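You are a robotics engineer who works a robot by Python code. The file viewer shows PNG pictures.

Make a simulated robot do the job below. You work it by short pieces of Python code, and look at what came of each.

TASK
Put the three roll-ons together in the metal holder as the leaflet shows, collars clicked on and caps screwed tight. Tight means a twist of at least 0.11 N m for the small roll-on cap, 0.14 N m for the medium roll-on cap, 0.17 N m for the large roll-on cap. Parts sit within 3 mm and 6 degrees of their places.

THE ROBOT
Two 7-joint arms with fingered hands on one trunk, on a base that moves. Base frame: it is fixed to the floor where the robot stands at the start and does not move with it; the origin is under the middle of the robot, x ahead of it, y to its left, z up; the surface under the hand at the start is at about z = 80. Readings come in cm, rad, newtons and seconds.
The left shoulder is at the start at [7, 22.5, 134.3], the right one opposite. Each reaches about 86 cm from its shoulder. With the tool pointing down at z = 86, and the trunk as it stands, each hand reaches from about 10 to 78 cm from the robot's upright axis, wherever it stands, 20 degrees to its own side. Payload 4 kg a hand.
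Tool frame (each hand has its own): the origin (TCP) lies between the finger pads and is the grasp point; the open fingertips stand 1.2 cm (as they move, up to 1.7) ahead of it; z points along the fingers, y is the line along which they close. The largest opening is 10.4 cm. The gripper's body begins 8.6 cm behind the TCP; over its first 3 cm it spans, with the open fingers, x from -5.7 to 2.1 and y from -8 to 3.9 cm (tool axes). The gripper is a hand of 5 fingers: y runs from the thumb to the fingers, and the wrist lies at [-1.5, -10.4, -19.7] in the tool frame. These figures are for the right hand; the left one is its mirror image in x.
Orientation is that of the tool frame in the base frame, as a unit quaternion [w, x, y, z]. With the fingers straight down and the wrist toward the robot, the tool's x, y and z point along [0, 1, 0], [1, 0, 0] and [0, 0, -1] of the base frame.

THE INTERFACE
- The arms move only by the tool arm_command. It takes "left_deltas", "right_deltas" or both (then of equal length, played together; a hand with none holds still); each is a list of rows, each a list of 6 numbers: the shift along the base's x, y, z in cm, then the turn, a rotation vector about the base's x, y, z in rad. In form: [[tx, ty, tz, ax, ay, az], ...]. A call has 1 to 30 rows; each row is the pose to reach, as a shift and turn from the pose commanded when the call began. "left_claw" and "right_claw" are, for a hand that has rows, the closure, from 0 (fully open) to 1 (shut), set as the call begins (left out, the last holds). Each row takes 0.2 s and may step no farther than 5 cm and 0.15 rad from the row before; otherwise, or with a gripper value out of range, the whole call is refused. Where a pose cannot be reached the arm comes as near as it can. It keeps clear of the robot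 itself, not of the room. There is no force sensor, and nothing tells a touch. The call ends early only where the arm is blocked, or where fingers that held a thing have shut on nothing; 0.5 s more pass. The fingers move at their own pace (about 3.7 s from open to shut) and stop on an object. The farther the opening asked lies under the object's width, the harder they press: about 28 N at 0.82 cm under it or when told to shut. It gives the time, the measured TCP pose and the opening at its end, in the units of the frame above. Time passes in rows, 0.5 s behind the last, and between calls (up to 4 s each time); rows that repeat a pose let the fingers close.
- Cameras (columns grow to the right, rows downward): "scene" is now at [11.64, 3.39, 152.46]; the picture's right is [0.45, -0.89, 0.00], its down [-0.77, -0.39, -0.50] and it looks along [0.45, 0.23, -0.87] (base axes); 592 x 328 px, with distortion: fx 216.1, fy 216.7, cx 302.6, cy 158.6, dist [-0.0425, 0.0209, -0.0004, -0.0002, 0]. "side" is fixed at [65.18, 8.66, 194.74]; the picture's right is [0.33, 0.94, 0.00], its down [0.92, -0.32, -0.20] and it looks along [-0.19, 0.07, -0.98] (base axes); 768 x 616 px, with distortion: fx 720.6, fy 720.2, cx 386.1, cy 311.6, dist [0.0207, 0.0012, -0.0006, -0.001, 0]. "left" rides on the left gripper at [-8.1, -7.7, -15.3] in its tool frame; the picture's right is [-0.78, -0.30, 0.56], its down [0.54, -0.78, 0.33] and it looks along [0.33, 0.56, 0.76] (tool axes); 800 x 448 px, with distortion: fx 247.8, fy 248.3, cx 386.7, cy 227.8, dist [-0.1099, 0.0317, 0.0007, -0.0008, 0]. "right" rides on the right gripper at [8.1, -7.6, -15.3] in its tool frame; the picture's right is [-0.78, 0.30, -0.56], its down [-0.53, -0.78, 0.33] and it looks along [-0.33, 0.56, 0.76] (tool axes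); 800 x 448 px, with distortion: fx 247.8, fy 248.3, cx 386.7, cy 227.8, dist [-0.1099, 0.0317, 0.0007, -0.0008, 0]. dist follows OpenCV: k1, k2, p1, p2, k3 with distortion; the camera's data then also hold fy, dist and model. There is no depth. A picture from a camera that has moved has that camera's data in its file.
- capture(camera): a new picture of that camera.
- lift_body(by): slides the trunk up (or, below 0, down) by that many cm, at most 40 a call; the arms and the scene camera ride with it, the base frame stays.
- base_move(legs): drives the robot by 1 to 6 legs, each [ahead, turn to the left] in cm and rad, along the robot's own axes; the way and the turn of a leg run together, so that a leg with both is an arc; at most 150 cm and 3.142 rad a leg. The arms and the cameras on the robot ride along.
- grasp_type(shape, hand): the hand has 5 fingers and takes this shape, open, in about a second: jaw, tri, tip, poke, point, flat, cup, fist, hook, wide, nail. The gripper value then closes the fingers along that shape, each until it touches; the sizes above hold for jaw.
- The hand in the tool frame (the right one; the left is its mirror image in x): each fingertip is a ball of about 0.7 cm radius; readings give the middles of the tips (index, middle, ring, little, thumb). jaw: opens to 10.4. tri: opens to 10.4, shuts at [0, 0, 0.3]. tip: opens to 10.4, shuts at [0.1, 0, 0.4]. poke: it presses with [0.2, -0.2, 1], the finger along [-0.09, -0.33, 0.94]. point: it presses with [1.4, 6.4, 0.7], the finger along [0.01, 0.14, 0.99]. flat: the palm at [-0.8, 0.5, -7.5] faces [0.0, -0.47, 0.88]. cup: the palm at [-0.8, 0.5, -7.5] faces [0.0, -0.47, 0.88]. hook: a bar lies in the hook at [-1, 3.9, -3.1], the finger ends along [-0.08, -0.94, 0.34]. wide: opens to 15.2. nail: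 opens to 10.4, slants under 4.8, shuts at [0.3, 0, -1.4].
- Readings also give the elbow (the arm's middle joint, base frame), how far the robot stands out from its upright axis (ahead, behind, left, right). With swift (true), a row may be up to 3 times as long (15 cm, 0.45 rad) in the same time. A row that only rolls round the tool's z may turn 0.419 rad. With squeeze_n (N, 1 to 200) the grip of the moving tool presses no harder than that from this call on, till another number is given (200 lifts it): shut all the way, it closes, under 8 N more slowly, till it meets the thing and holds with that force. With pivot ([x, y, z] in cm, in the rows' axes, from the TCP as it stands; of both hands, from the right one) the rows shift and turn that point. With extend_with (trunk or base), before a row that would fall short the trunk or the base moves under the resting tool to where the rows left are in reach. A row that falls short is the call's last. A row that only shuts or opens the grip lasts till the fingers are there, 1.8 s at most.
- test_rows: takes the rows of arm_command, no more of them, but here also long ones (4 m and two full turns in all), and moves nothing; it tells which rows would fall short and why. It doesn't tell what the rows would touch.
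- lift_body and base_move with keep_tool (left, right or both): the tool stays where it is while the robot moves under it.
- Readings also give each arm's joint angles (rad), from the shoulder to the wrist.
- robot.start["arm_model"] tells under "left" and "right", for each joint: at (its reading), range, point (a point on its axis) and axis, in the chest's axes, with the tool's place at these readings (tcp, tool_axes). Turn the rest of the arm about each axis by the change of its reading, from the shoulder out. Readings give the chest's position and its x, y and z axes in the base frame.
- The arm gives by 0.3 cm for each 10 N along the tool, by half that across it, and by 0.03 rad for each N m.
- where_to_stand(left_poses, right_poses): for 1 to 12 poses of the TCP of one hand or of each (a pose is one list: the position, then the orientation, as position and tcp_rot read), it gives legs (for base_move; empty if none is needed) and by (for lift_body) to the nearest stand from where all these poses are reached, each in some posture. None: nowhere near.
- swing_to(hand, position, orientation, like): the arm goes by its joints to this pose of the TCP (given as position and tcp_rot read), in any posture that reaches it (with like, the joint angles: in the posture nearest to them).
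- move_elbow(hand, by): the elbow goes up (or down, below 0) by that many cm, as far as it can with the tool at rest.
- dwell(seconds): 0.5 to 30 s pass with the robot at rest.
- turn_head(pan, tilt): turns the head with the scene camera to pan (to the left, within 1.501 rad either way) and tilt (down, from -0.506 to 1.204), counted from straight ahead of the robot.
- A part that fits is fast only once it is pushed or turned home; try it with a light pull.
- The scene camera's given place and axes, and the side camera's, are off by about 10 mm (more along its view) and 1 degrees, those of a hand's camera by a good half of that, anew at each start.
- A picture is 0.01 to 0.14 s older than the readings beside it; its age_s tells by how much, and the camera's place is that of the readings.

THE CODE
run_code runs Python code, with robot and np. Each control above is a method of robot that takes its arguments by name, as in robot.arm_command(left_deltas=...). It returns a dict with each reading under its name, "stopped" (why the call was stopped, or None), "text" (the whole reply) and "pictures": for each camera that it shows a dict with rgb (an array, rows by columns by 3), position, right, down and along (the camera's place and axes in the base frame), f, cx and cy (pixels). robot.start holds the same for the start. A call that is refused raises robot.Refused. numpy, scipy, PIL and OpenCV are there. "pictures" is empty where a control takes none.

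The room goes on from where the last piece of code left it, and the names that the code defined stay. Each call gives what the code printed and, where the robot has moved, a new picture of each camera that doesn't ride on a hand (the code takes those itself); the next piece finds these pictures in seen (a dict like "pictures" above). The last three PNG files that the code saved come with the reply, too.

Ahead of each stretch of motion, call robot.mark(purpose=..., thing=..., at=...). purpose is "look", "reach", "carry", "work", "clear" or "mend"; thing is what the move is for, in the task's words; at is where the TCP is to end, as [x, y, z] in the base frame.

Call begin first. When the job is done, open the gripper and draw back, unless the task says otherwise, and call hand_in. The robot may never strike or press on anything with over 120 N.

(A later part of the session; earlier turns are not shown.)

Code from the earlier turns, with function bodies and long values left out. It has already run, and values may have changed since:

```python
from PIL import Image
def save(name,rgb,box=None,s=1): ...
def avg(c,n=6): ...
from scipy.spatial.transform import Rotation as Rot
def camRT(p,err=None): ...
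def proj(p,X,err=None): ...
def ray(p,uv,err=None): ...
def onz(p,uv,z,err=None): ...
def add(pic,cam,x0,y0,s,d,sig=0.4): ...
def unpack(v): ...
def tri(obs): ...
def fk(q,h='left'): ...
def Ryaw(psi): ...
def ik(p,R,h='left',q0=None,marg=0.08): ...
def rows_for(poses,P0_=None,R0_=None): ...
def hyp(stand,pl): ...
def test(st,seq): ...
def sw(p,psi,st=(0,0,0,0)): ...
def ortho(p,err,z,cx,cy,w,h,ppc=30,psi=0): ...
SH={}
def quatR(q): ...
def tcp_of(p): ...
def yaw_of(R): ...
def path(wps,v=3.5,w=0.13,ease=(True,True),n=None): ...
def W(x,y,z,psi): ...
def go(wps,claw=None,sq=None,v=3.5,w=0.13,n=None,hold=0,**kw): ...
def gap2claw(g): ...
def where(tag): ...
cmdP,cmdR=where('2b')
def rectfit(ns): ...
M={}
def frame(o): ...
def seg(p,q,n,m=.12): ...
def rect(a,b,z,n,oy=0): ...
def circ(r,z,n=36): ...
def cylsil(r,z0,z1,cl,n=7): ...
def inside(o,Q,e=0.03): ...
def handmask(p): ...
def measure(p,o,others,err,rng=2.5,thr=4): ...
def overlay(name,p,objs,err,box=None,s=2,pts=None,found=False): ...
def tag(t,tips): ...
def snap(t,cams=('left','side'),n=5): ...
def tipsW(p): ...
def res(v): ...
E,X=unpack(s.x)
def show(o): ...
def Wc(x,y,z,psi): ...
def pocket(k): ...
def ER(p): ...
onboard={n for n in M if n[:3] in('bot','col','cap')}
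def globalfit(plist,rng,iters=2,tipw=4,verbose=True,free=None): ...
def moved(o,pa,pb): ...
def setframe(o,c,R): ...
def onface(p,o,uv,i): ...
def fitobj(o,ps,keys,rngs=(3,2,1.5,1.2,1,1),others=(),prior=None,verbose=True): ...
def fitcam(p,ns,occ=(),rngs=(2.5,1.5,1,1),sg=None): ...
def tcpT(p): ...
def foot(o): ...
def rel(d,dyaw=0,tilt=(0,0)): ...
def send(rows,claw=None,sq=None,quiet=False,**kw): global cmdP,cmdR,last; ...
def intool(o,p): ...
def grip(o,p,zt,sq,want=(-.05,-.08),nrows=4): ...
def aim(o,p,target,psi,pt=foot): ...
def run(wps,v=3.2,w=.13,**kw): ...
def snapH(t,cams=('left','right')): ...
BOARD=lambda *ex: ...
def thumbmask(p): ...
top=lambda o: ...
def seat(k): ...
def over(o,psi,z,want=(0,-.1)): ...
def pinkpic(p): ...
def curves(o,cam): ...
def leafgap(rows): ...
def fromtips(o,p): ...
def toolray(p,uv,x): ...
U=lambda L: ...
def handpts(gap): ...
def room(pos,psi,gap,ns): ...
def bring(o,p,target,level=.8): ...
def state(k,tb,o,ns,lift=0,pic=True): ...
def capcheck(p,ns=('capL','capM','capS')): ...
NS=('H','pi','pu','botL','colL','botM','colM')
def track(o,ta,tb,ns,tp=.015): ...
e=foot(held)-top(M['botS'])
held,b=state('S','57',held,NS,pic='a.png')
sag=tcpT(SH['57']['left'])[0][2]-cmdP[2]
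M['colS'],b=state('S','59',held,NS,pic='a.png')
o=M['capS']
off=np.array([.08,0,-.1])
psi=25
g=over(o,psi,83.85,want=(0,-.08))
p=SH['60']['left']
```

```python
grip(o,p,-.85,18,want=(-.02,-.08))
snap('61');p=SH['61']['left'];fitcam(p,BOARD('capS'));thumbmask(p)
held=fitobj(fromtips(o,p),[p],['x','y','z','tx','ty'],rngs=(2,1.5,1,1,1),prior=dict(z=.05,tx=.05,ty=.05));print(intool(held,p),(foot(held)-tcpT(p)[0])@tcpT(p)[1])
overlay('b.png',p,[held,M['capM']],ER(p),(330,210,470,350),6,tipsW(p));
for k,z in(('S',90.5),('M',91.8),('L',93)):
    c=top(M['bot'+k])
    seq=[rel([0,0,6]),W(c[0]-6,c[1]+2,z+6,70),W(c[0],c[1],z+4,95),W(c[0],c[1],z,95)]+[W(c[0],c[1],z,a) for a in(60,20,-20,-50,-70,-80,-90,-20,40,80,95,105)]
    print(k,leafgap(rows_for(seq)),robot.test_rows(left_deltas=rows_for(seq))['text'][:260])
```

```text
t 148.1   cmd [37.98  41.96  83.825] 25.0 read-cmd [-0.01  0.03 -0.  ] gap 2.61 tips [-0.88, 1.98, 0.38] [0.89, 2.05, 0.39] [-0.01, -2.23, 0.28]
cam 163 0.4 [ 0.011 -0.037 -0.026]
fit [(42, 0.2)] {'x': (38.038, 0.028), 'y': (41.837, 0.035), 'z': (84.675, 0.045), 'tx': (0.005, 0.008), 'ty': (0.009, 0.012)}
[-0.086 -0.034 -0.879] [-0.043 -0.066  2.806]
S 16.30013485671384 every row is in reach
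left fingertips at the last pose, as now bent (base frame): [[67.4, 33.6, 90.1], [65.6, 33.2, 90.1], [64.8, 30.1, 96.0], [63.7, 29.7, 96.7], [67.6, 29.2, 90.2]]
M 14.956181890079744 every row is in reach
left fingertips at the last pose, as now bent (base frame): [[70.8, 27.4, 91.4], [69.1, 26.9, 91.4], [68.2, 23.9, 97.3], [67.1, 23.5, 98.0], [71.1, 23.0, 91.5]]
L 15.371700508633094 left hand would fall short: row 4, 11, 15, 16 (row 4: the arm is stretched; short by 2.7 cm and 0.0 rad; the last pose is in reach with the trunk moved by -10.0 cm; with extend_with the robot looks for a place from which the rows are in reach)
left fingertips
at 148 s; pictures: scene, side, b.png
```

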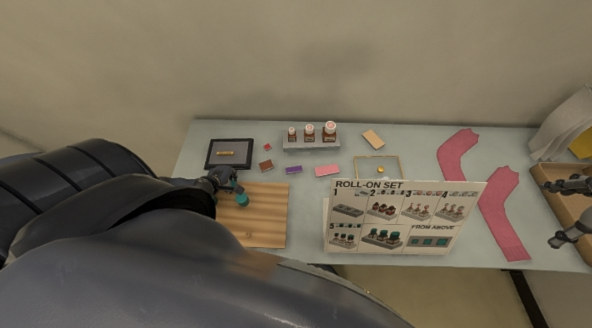

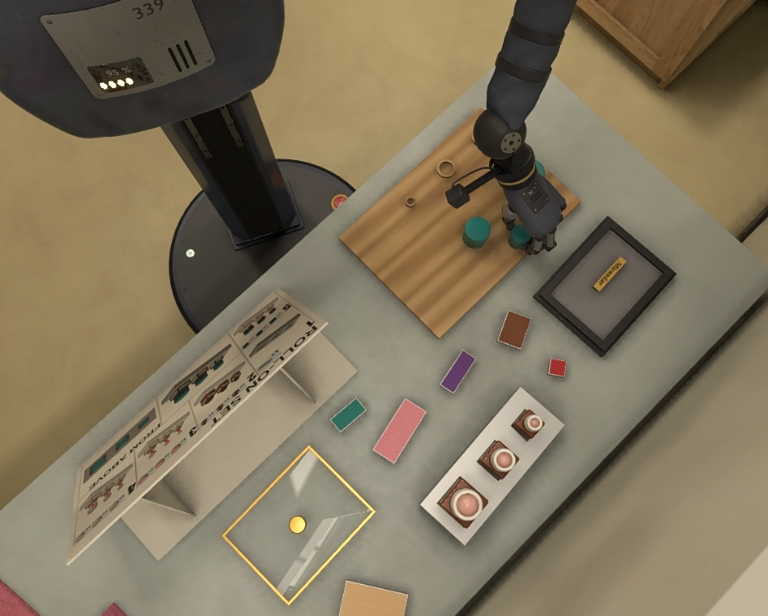

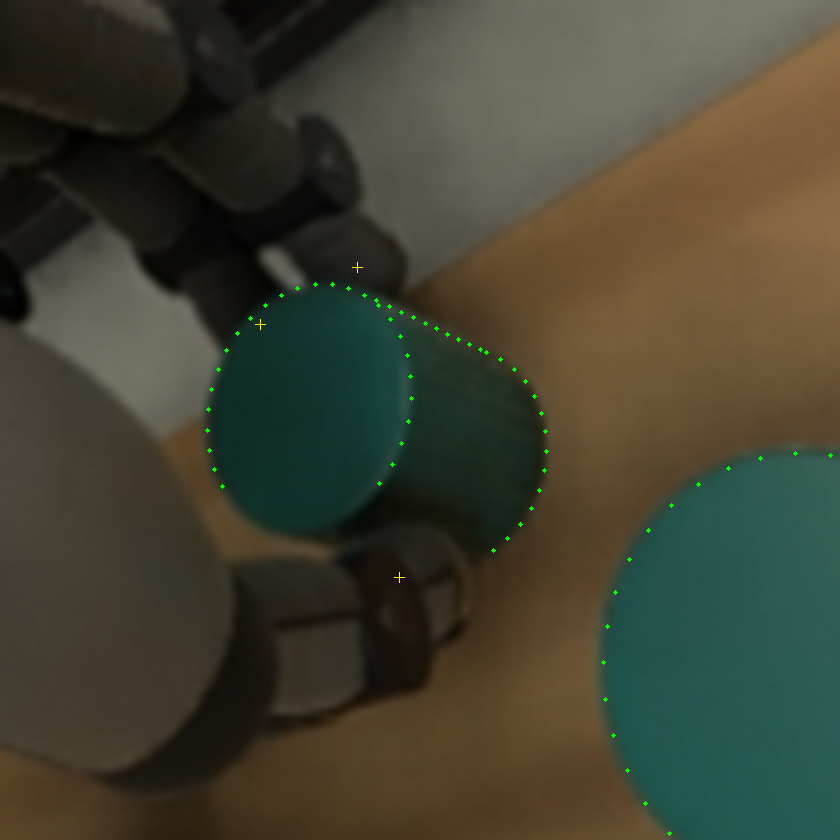

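```python
onboard.discard('capS')
axS=np.array([66.83,31.43]);OFFH=np.array([.05,.05,-.02])
g=aim(held,p,np.r_[axS,90.6],95);print(g)
robot.mark(purpose='carry',thing='small roll-on cap',at=[g[0],g[1],g[2]-3])
run([rel([.1,0,3.5]),W(43,40,91.5,38),W(62,33,96.5,87),W(g[0],g[1],g[2]+1.5,95),W(*g,95)],v=3)
NS=('H','pi','pu','br','botL','colL','botM','colM')
p=snapH('62');thumbmask(p);held=track(held,'61','62',NS,.03);print(foot(held)-np.r_[axS,M['colS']['z']])
b=fitobj(M['botS'],[p,SH['61']['side'],SH['59']['left']],['x','y','z','yaw'],rngs=(1.5,1,1),others=[M['H'],held,M['colS']])
c=fitobj(M['colS'],[p,SH['61']['side'],SH['59']['left']],['x','y','z','tx','ty'],rngs=(1.5,1,1),others=[M['H'],held])
overlay('a.png',p,[M['H'],M['botM'],M['colM'],M['botS'],M['colS'],held],ER(p),(300,150,600,448),4.5,tipsW(p));
save('b.png',p['rgb'],None,1.6)
```

```text
[66.732 31.442 93.426]
t 151.8   cmd [66.732 31.442 93.426] 95.0 read-cmd [ 0.19  0.07 -0.09] gap 2.31 tips [-0.89, 1.87, 0.44] [0.72, 1.92, 0.43] [-0.12, -2.06, 0.3]
   q [0.611, 0.257, -0.541, 1.08, -0.105, -1.787, 1.927] elbow [36.89, 29.77, 115.86] chest z 141.18
cam 236 0.2 [-0.008 -0.026  0.012]
fit [(43, 0.2)] {'x': (67.009, 0.043), 'y': (31.566, 0.049), 'z': (94.286, 0.062), 'tx': (-0.022, 0.014), 'ty': (-0.015, 0.01)}
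tcp [66.931 31.502 93.368] off cmd [ 0.199  0.06  -0.058] in tool [-0.082  0.055 -0.918]
[0.235 0.055 0.428]
fit [(37, 0.4), (14, 0.2), (53, 0.2)] {'x': (66.817, 0.012), 'y': (31.448, 0.018), 'z': (89.107, 0.042), 'yaw': (26.972, 0.471)}
fit [(17, 0.1), (13, 0.1), (35, 0.2)] {'x': (66.815, 0.05), 'y': (31.437, 0.067), 'z': (90.118, 0.053), 'tx': (0.019, 0.036), 'ty': (0.003, 0.031)}
at 152 s; pictures: scene, side, a.png, b.png
```

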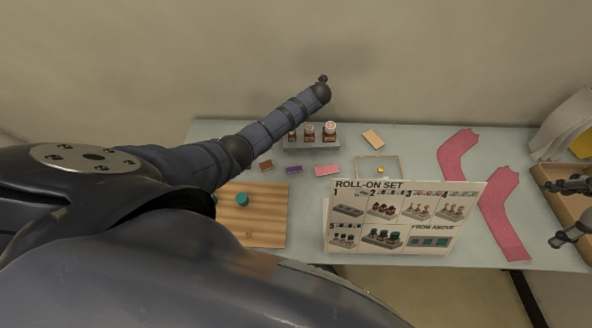

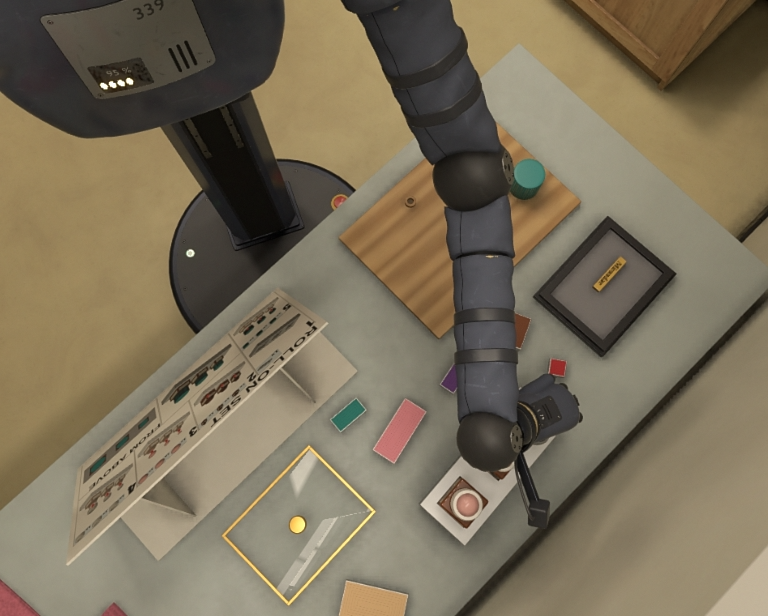

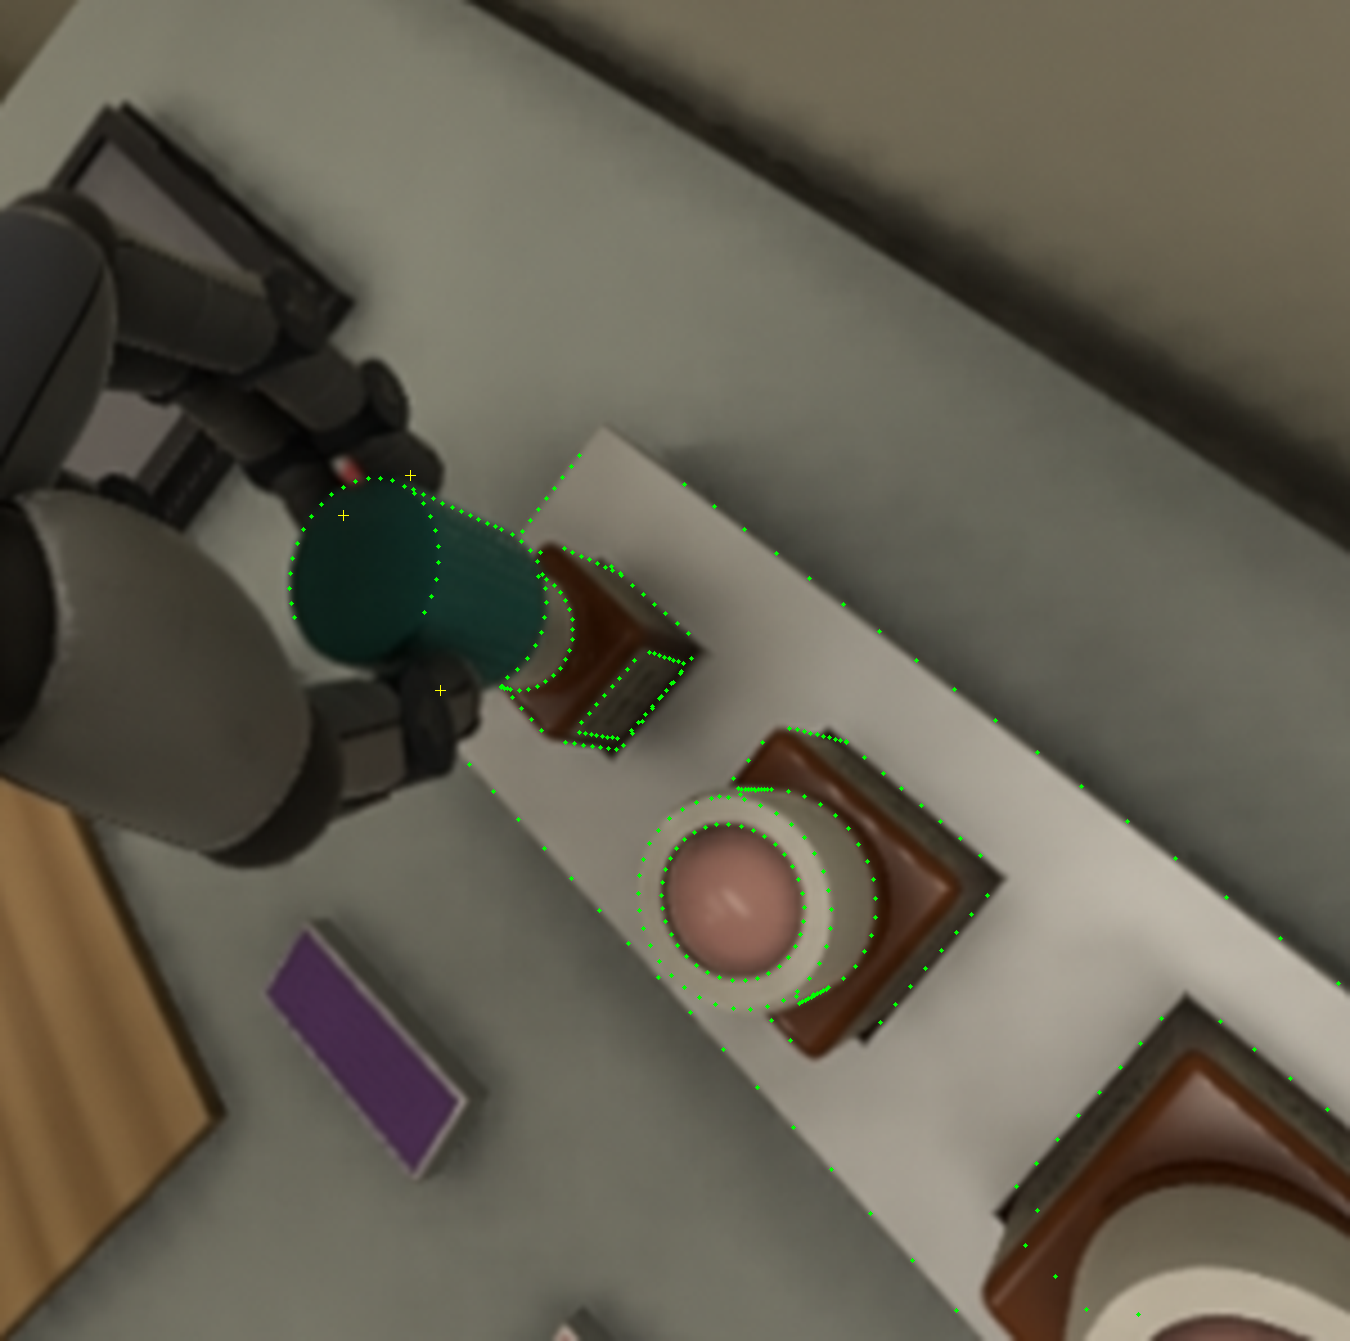

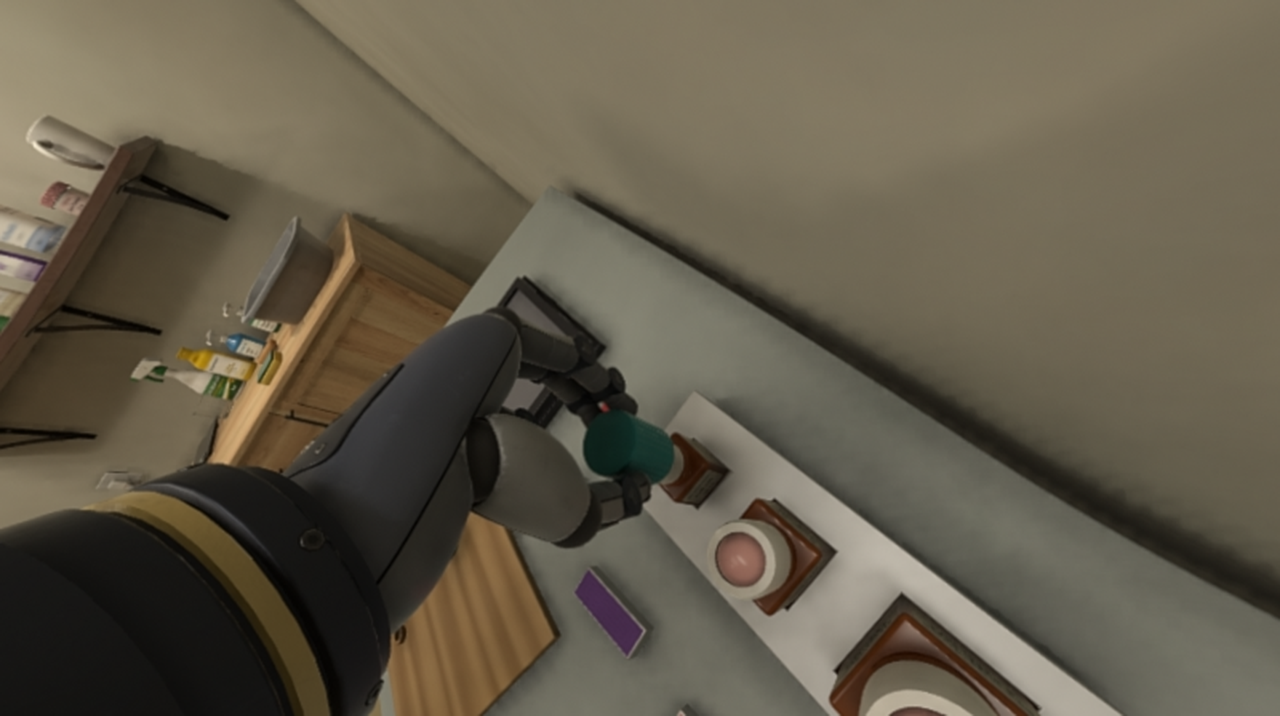

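```python
axS=np.array([66.82,31.44]);M['botS']=dict(b,z=89.0);M['colS']=dict(c,tx=0.,ty=0.)
go([rel([-.22,-.05,-.45])],n=2,quiet=True)
p=snapH('63');thumbmask(p);held=track(held,'62','63',NS,.02);e=foot(held)-np.r_[axS,M['botS']['z']];print(e)
if np.linalg.norm(e[:2])<.13:
    go([rel([-e[0]*.7,-e[1]*.7,-.2]),rel([-e[0]*.7,-e[1]*.7,-1.7])],v=.6,quiet=True)
    p=snapH('64');thumbmask(p);held=track(held,'63','64',NS,.02);e=foot(held)-np.r_[axS,M['botS']['z']];print(e)
overlay('a.png',p,[M['H'],M['botM'],M['colM'],M['botS'],M['colS'],held],ER(p),(330,210,500,380),6,tipsW(p));
```

```text
t 152.4   cmd [66.512 31.392 92.976] 95.0 read-cmd [0.29 0.02 0.04] gap 2.37 tips [-0.89, 1.87, 0.44] [0.72, 1.92, 0.43] [-0.12, -2.06, 0.3]
cam 227 0.2 [-0.107  0.018  0.024]
fit [(46, 0.2)] {'x': (66.856, 0.042), 'y': (31.428, 0.046), 'z': (93.903, 0.06), 'tx': (-0.028, 0.013), 'ty': (-0.018, 0.01)}
tcp [66.774 31.332 92.971] off cmd [ 0.262 -0.061 -0.006] in tool [-0.089  0.089 -0.933]
[ 0.103 -0.116  1.219]
at 152 s; pictures: scene, side, a.png
```

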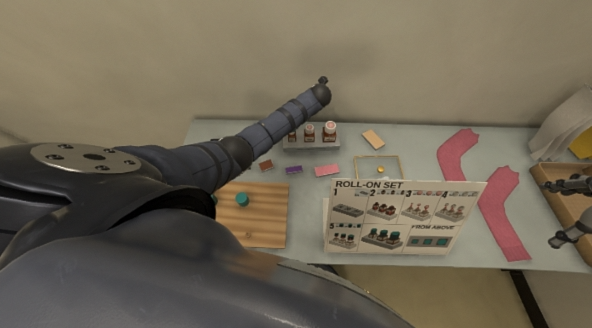

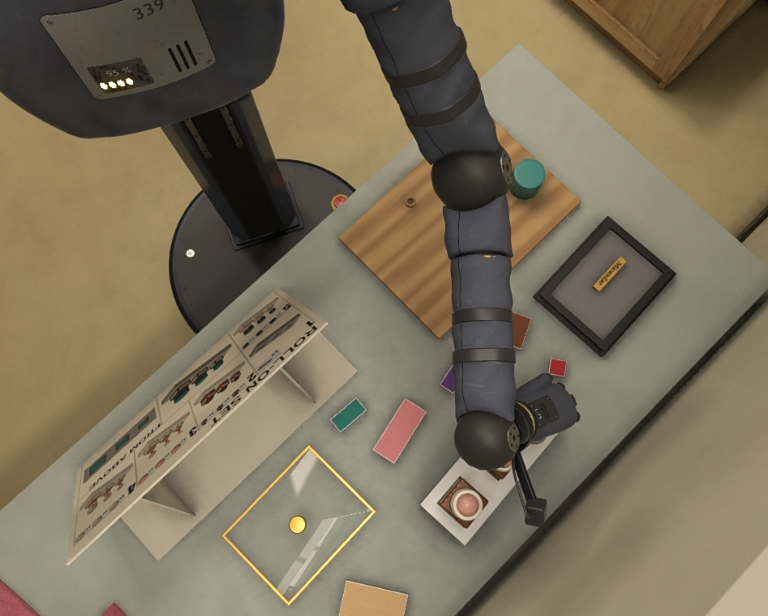

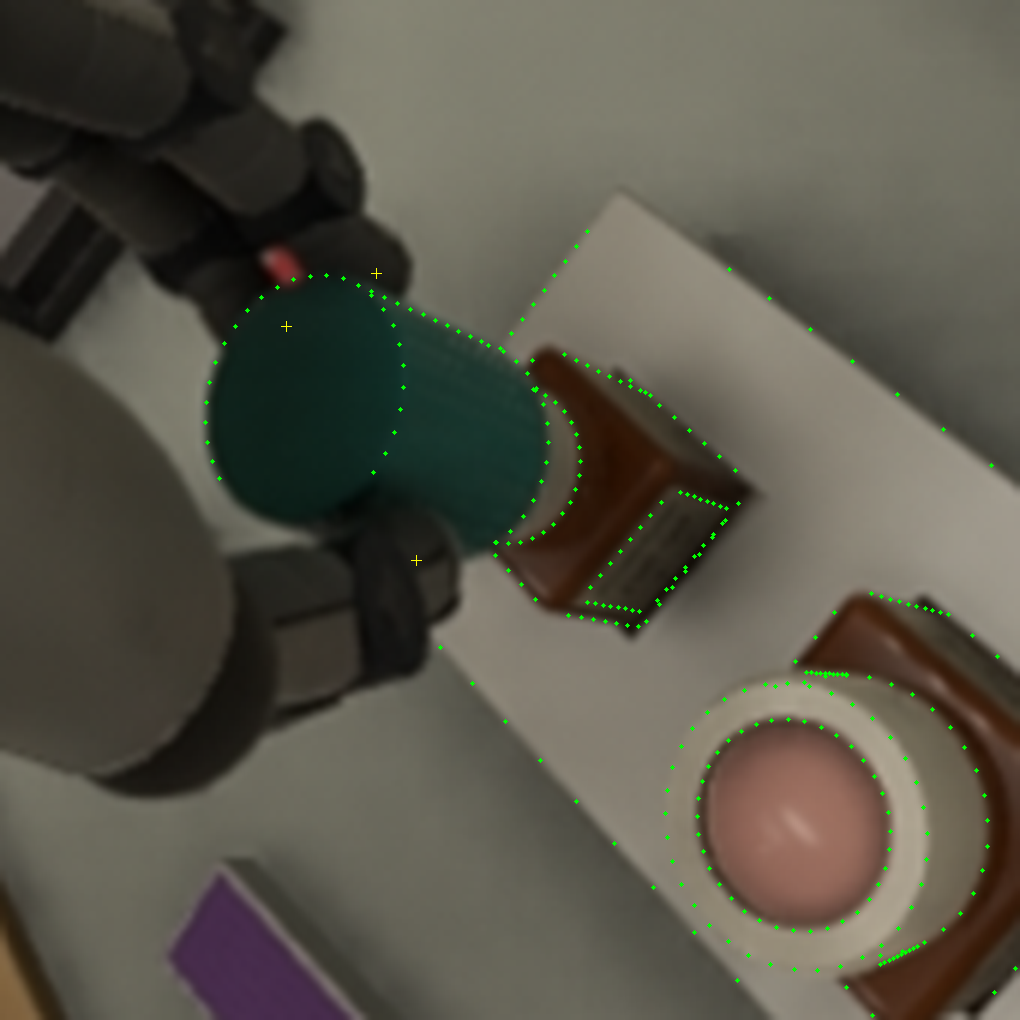

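```python
d,tl=bring(held,p,np.r_[axS,M['botS']['z']+.95],.7);print(d,tl)
go([rel(d*[.8,.6,1],0,tl)],n=2,quiet=True)
p=snapH('64');thumbmask(p);held=track(held,'63','64',NS,.02);e=foot(held)-np.r_[axS,M['botS']['z']];print(e)
if np.linalg.norm(e[:2])<.15:
    go([rel([-e[0]*.7,-e[1]*.7,-.15]),rel([-e[0]*.7,-e[1]*.7,-1.6])],v=.6,quiet=True)
    p=snapH('65');thumbmask(p);held=track(held,'64','65',NS,.02);e=foot(held)-np.r_[axS,M['botS']['z']];print(e)
overlay('a.png',p,[M['H'],M['botM'],M['colM'],M['botS'],M['colS'],held],ER(p),(330,210,500,380),6,tipsW(p));
```

```text
[-0.068  0.062 -0.268] (np.float64(0.01969929360916485), np.float64(0.012767736142131279))
t 153.4   cmd [66.457 31.429 92.709] 95.0 read-cmd [0.15 0.   0.1 ] gap 2.37 tips [-0.89, 1.87, 0.44] [0.72, 1.92, 0.43] [-0.12, -2.06, 0.3]
cam 223 0.2 [-0.077 -0.049  0.003]
fit [(43, 0.2)] {'x': (66.638, 0.04), 'y': (31.523, 0.044), 'z': (93.692, 0.059), 'tx': (-0.021, 0.012), 'ty': (-0.007, 0.009)}
tcp [66.537 31.424 92.746] off cmd [ 0.08  -0.005  0.038] in tool [-0.099  0.108 -0.945]
[-0.157  0.006  1.007]
at 153 s; pictures: scene, side, a.png
```

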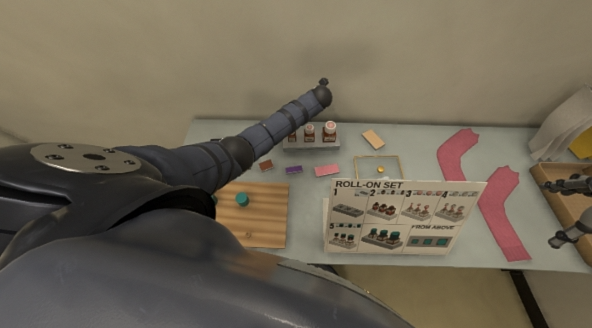

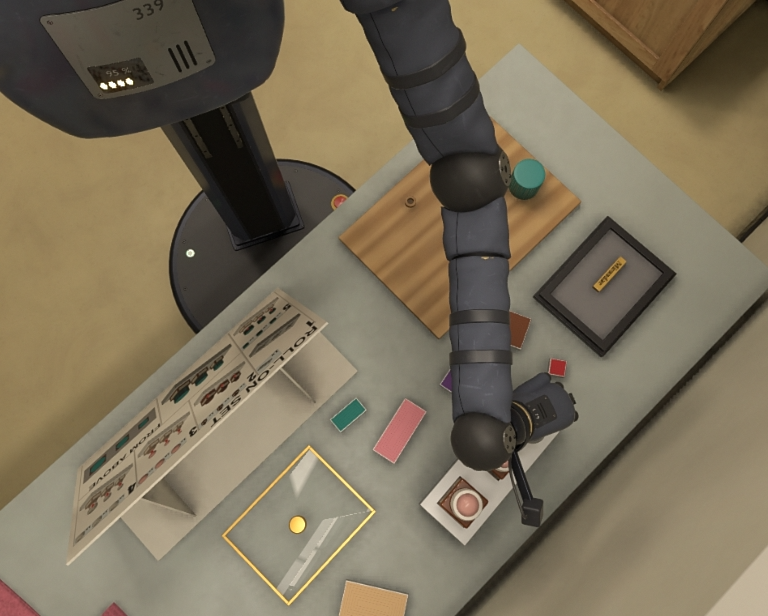

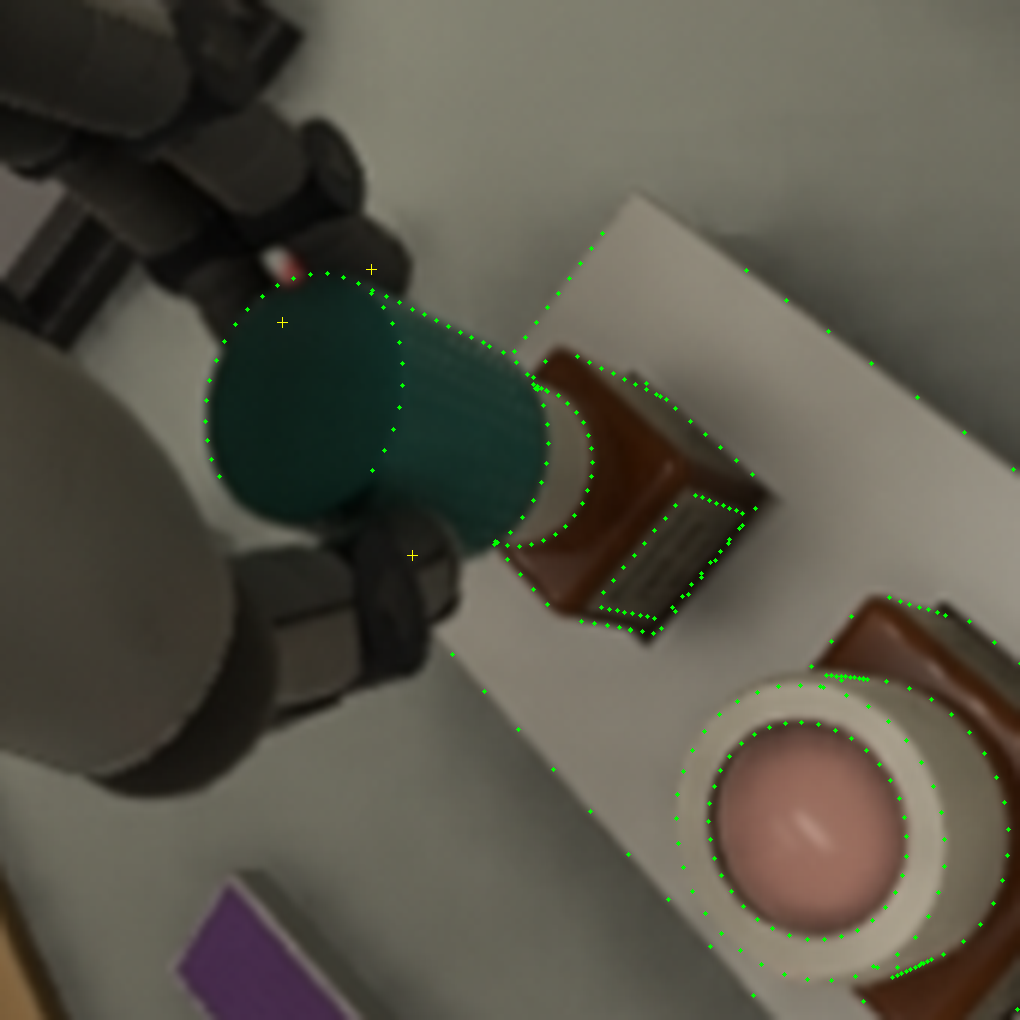

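```python
send([[.13,0,-.03,0,0,0],[.13,-.01,-.25,0,0,0],[.13,-.02,-.5,0,0,0],[.13,-.02,-.7,0,0,0]],quiet=True)
p=snapH('65');thumbmask(p);held=track(held,'64','65',NS,.02);e=foot(held)-np.r_[axS,M['botS']['z']];print(e)
if e[2]<.48:
    go([rel([-e[0]*.6,-e[1]*.6,-1.2-e[2]])],v=.6,quiet=True)
    p=snapH('66');thumbmask(p);held=track(held,'65','66',NS,.02);e=foot(held)-np.r_[axS,M['botS']['z']];print(e)
overlay('a.png',p,[M['H'],M['botM'],M['colM'],M['botS'],M['colS'],held],ER(p),(330,210,500,380),6,tipsW(p));
```

```text
t 154.7   cmd [66.587 31.409 92.009] 95.0 read-cmd [0.09 0.02 0.03] gap 2.37 tips [-0.89, 1.87, 0.44] [0.72, 1.92, 0.43] [-0.12, -2.06, 0.3]
cam 219 0.2 [-0.014 -0.018  0.001]
fit [(45, 0.2)] {'x': (66.75, 0.04), 'y': (31.589, 0.045), 'z': (93.026, 0.06), 'tx': (-0.024, 0.012), 'ty': (-0.011, 0.009)}
tcp [66.65  31.476 92.078] off cmd [0.063 0.067 0.07 ] in tool [-0.1    0.123 -0.946]
[-0.028  0.061  0.341]
t 155.9   cmd [66.604 31.373 90.468] 95.0 read-cmd [ 0.17 -0.    0.01] gap 2.37 tips [-0.89, 1.87, 0.44] [0.72, 1.92, 0.43] [-0.12, -2.06, 0.3]
cam 214 0.2 [0.002 0.014 0.027]
fit [(44, 0.15)] {'x': (66.782, 0.04), 'y': (31.422, 0.046), 'z': (91.401, 0.061), 'tx': (-0.028, 0.013), 'ty': (-0.023, 0.009)}
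tcp [66.664 31.317 90.425] off cmd [ 0.06  -0.056 -0.043] in tool [-0.117  0.115 -0.975]
[ 0.045 -0.12  -1.283]
at 156 s; pictures: scene, side, a.png
```

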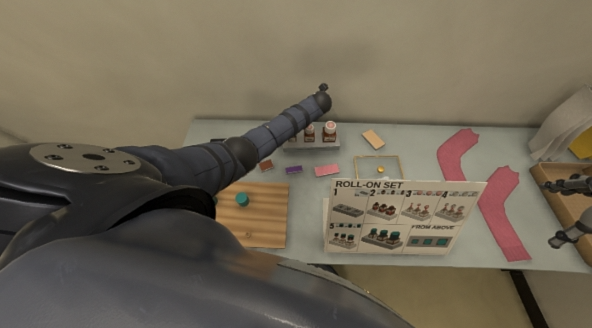

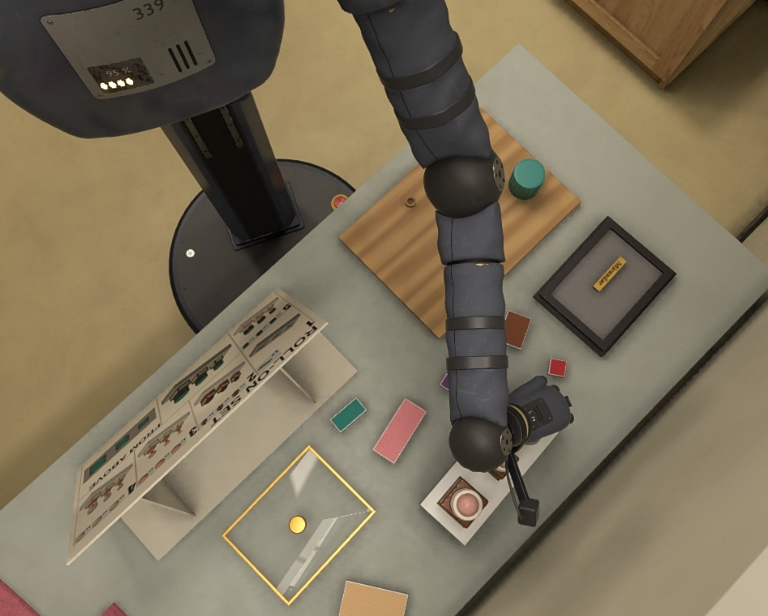

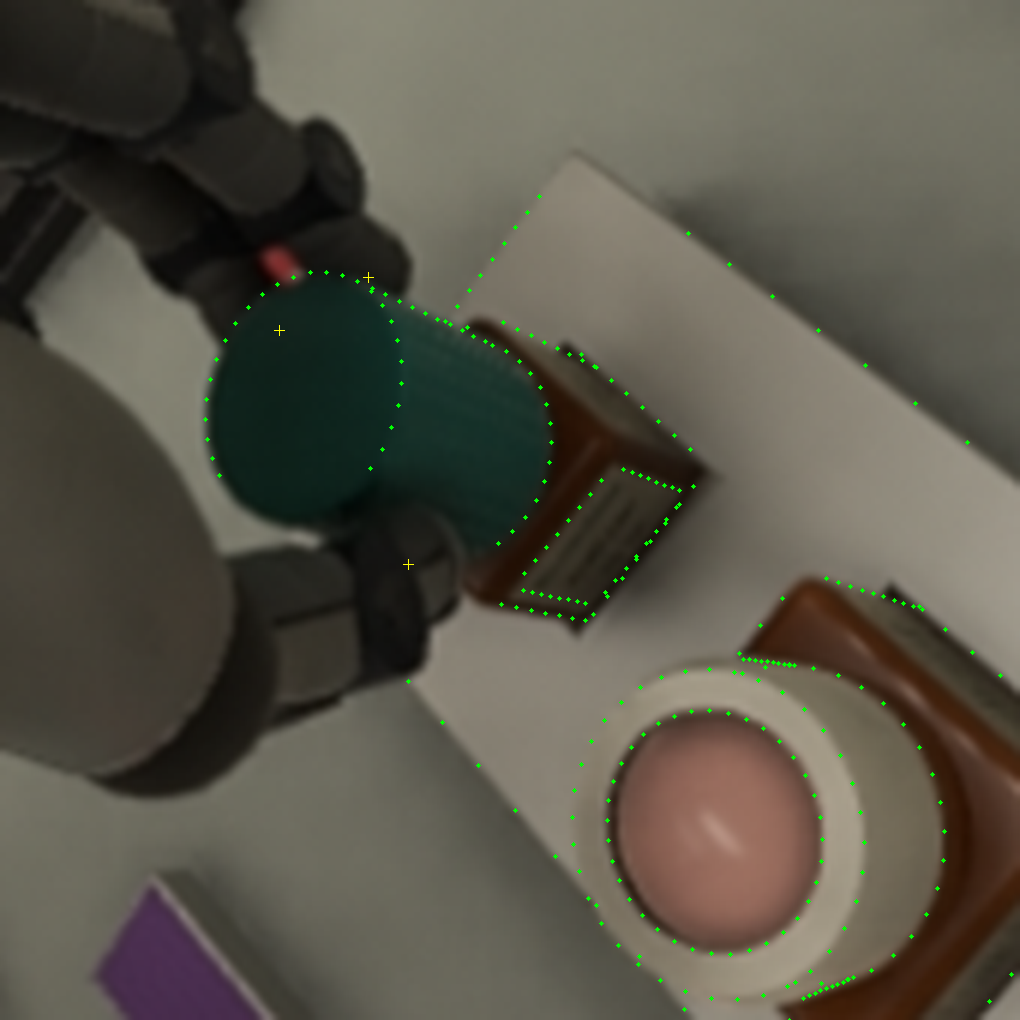

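```python
go([rel([0.02,.04,-.38])],n=2,quiet=True)
def capstate(k,tb,o,ns,pic='a.png',box=(330,200,500,370)):
    p=snapH(tb,('left','right','side'));thumbmask(p);fitcam(p,ns,[o])
    o=fitobj(dict(o,tx=0.,ty=0.),[p],['x','y','z','tx','ty'],rngs=(3,2,1.5,1,1,1),others=[M['H']],prior=dict(x=.1,y=.1,z=.3,tx=.03,ty=.03))
    b=fitobj(M['bot'+k],[p],['x','y','yaw'],rngs=(2.5,2,1.5,1,1),others=[M['H'],o],prior=dict(x=.15,y=.15))
    h=fitobj(M['H'],[SH[tb]['side']],['x','y','yaw'],rngs=(2,1,1),others=[M['bot'+j] for j in'LMS'],verbose=False)
    T,Rt=tcpT(p);print('  tcp',T,'tcp-cmd',T-cmdP,'rot mrad',1000*Rot.from_matrix(Rt@cmdR.T).as_rotvec(),'in tool',intool(o,p),'\n  foot-neck',foot(o)-top(b),'bottle-pocket',(top(b)-pocket(k))[:2],round(b['yaw']-M['H']['yaw'],1),'holder',np.round([h[j]-M['H'][j] for j in('x','y','yaw')],2))
    if pic:
        a=overlay(None,p,[M['H'],b,o],ER(p),box,5,tipsW(p));Image.fromarray((255*(a/255.)**.7).astype(np.uint8)).save(pic)
    return o,b
held,b=capstate('S','67',dict(held,z=held['z']-.2),NS)
```

```text
t 156.8   cmd [66.624 31.413 90.088] 95.0 read-cmd [ 0.2  -0.05  0.09] gap 2.45 tips [-0.89, 1.87, 0.44] [0.83, 1.79, 0.39] [-0.12, -2.06, 0.3]
cam 212 0.2 [-0.024  0.029 -0.003]
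fit [(41, 0.2)] {'x': (66.804, 0.051), 'y': (31.422, 0.053), 'z': (91.241, 0.08), 'tx': (0.004, 0.015), 'ty': (-0.012, 0.01)}
fit [(33, 0.2)] {'x': (66.756, 0.023), 'y': (31.449, 0.017), 'yaw': (29.486, 0.669)}
  tcp [66.71  31.364 90.252] tcp-cmd [ 0.086 -0.049  0.164] rot mrad [-0.159 -3.024 -2.81 ] in tool [-0.09   0.07  -0.989] 
  foot-neck [ 0.094 -0.013 -1.444] bottle-pocket [-0.024 -0.043] 0.4 holder [-0.   -0.01 -0.  ]
at 157 s; pictures: scene, side, a.png
```

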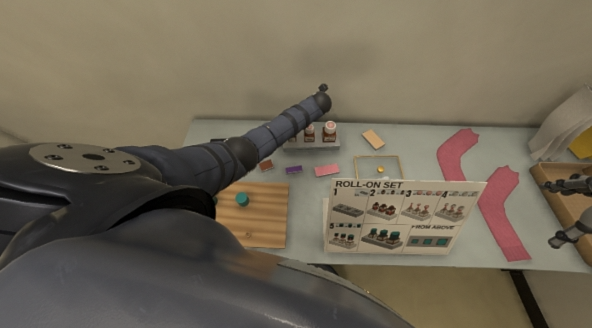

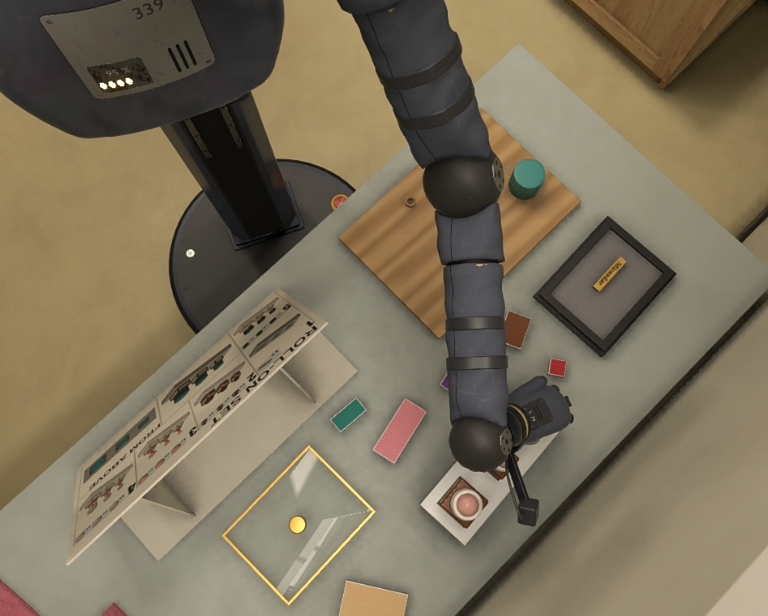

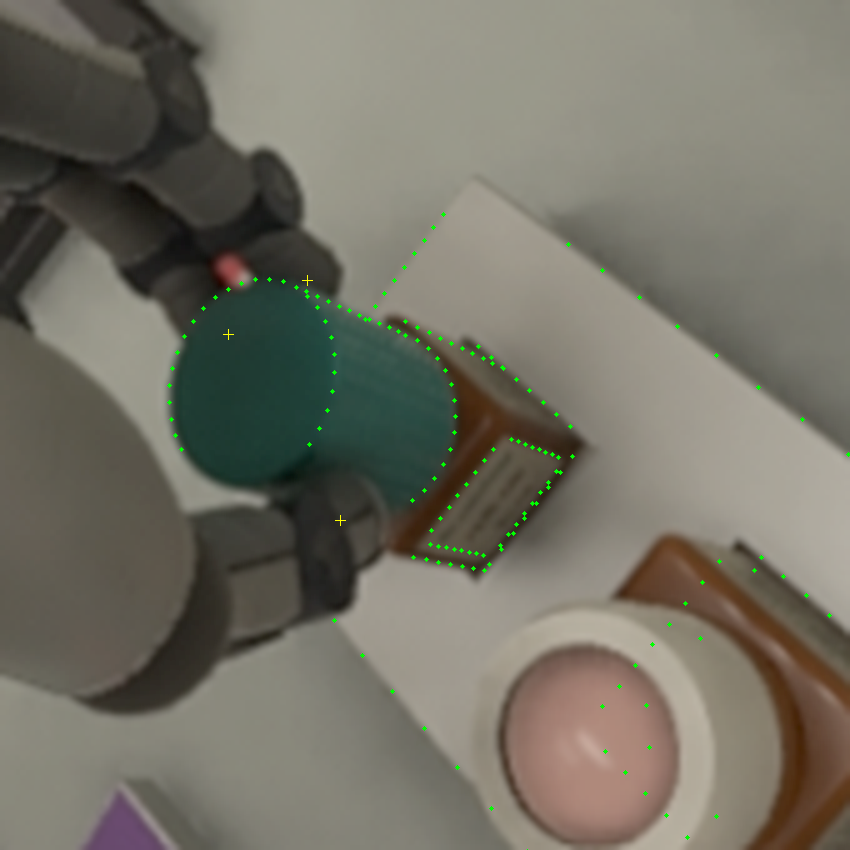

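```python
def prof(total,step,e0=2.5,e1=3):
    for k in range(1,31):
        i=np.arange(k);st=np.minimum(1,np.minimum((i+1)/e0,(k-i)/e1))
        if st.sum()*step>=abs(total): return np.cumsum(st)/st.sum()
    raise ValueError
def turn(deg,q,dz=0,dxy=(0,0),step=.145,**kw):
    """turn about the upright through the point q (tool axes)"""
    a=np.radians(deg);v=cmdR@np.r_[q[0],q[1],0];v[2]=0
    rows=[list(map(float,np.r_[v-Rot.from_euler('z',a*s).apply(v)+np.r_[dxy,dz]*s,0,0,a*s])) for s in prof(a,step)]
    t=robot.test_rows(left_deltas=rows)['text'];assert t.startswith('every'),t
    return send(rows,**kw)
robot.mark(purpose='work',thing='small roll-on cap',at=[66.7,31.5,90.0])
turn(-85,(-.07,.05),dz=-.05,dxy=(-.02,-.02))
held,b=capstate('S','68',held,NS)
```

```text
t 159.8   cmd [66.608 31.509 90.038] 10.0 read-cmd [0.3  0.04 0.1 ] gap 2.35 tips [-0.78, 1.93, 0.41] [0.82, 1.81, 0.4] [-0.17, -1.97, 0.31]
   q [0.442, 0.738, -0.84, 1.436, 0.298, -0.834, 0.934] elbow [29.26, 43.79, 118.76] chest z 141.21
cam 410 0.3 [-0.03   0.021  0.045]
fit [(47, 0.2)] {'x': (66.827, 0.043), 'y': (31.327, 0.048), 'z': (91.133, 0.072), 'tx': (-0.0, 0.009), 'ty': (-0.012, 0.012)}
fit [(43, 0.2)] {'x': (66.87, 0.017), 'y': (31.41, 0.019), 'yaw': (27.874, 0.598)}
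  tcp [66.843 31.514 90.021] tcp-cmd [ 0.235  0.005 -0.017] rot mrad [-4.571 -2.494 -4.232] in tool [-0.175 -0.022 -1.114] 
  foot-neck [ 0.002 -0.085 -1.553] bottle-pocket [ 0.091 -0.081] -1.2 holder [ 0.   -0.01  0.  ]
at 160 s; pictures: scene, side, a.png
```

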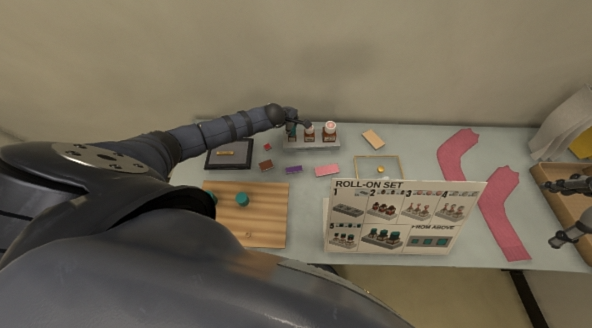

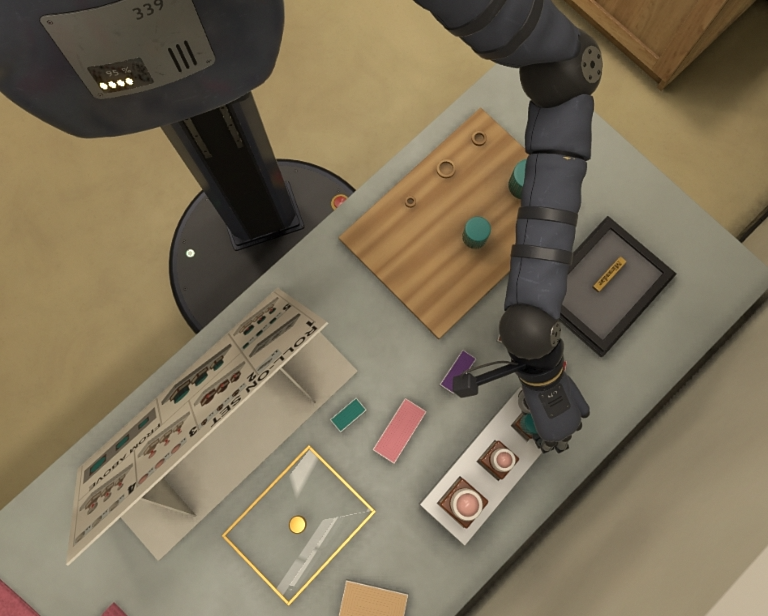

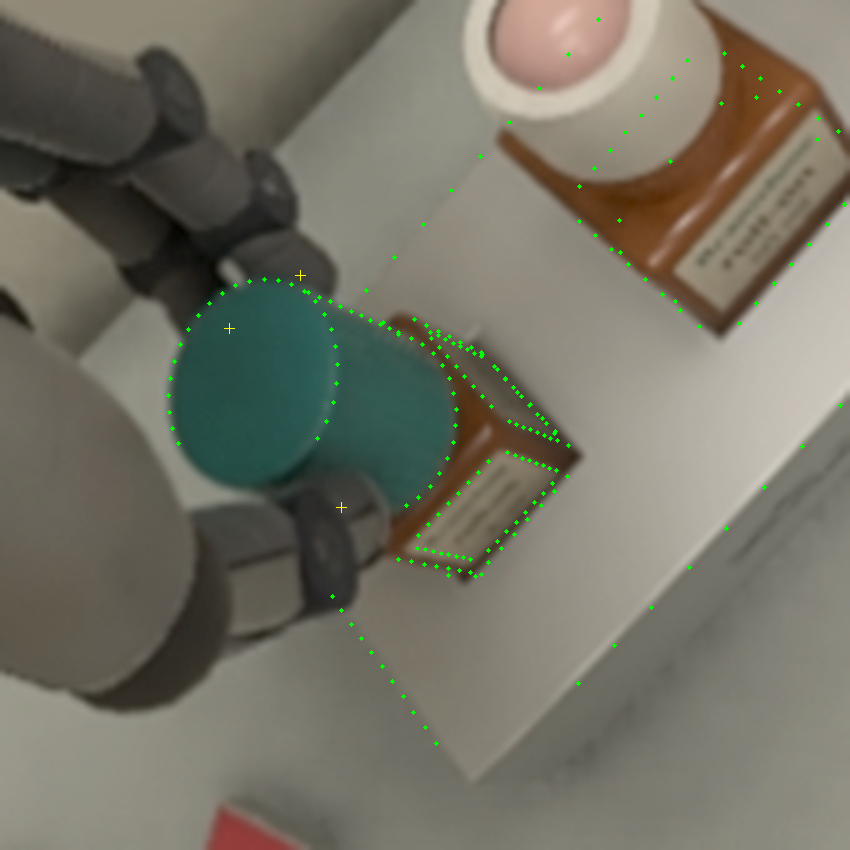

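```python
turn(-90,(-.12,0),dz=-.15,dxy=(-.06,.06))
held,b=capstate('S','69',dict(held,z=held['z']-.08),NS)
```

```text
t 162.6   cmd [66.687 31.472 89.888] -80.0 read-cmd [0.26 0.08 0.13] gap 2.35 tips [-0.78, 1.93, 0.41] [0.9, 1.86, 0.43] [0.03, -2.05, 0.3]
   q [0.829, 0.613, -1.045, 0.661, 1.904, -1.131, -1.745] elbow [38.33, 40.39, 123.02] chest z 141.22
cam 185 0.4 [-0.086 -0.003 -0.082]
fit [(44, 0.2)] {'x': (66.777, 0.051), 'y': (31.382, 0.044), 'z': (91.089, 0.074), 'tx': (0.01, 0.012), 'ty': (-0.009, 0.01)}
fit [(49, 0.3)] {'x': (66.801, 0.021), 'y': (31.483, 0.016), 'yaw': (28.763, 0.592)}
  tcp [66.878 31.404 89.984] tcp-cmd [ 0.191 -0.068  0.096] rot mrad [-4.687 -7.581  6.535] in tool [-0.084  0.033 -1.107] 
  foot-neck [ 0.01  -0.065 -1.597] bottle-pocket [ 0.021 -0.009] -0.3 holder [ 0.   -0.01 -0.  ]
at 163 s; pictures: scene, side, a.png
```

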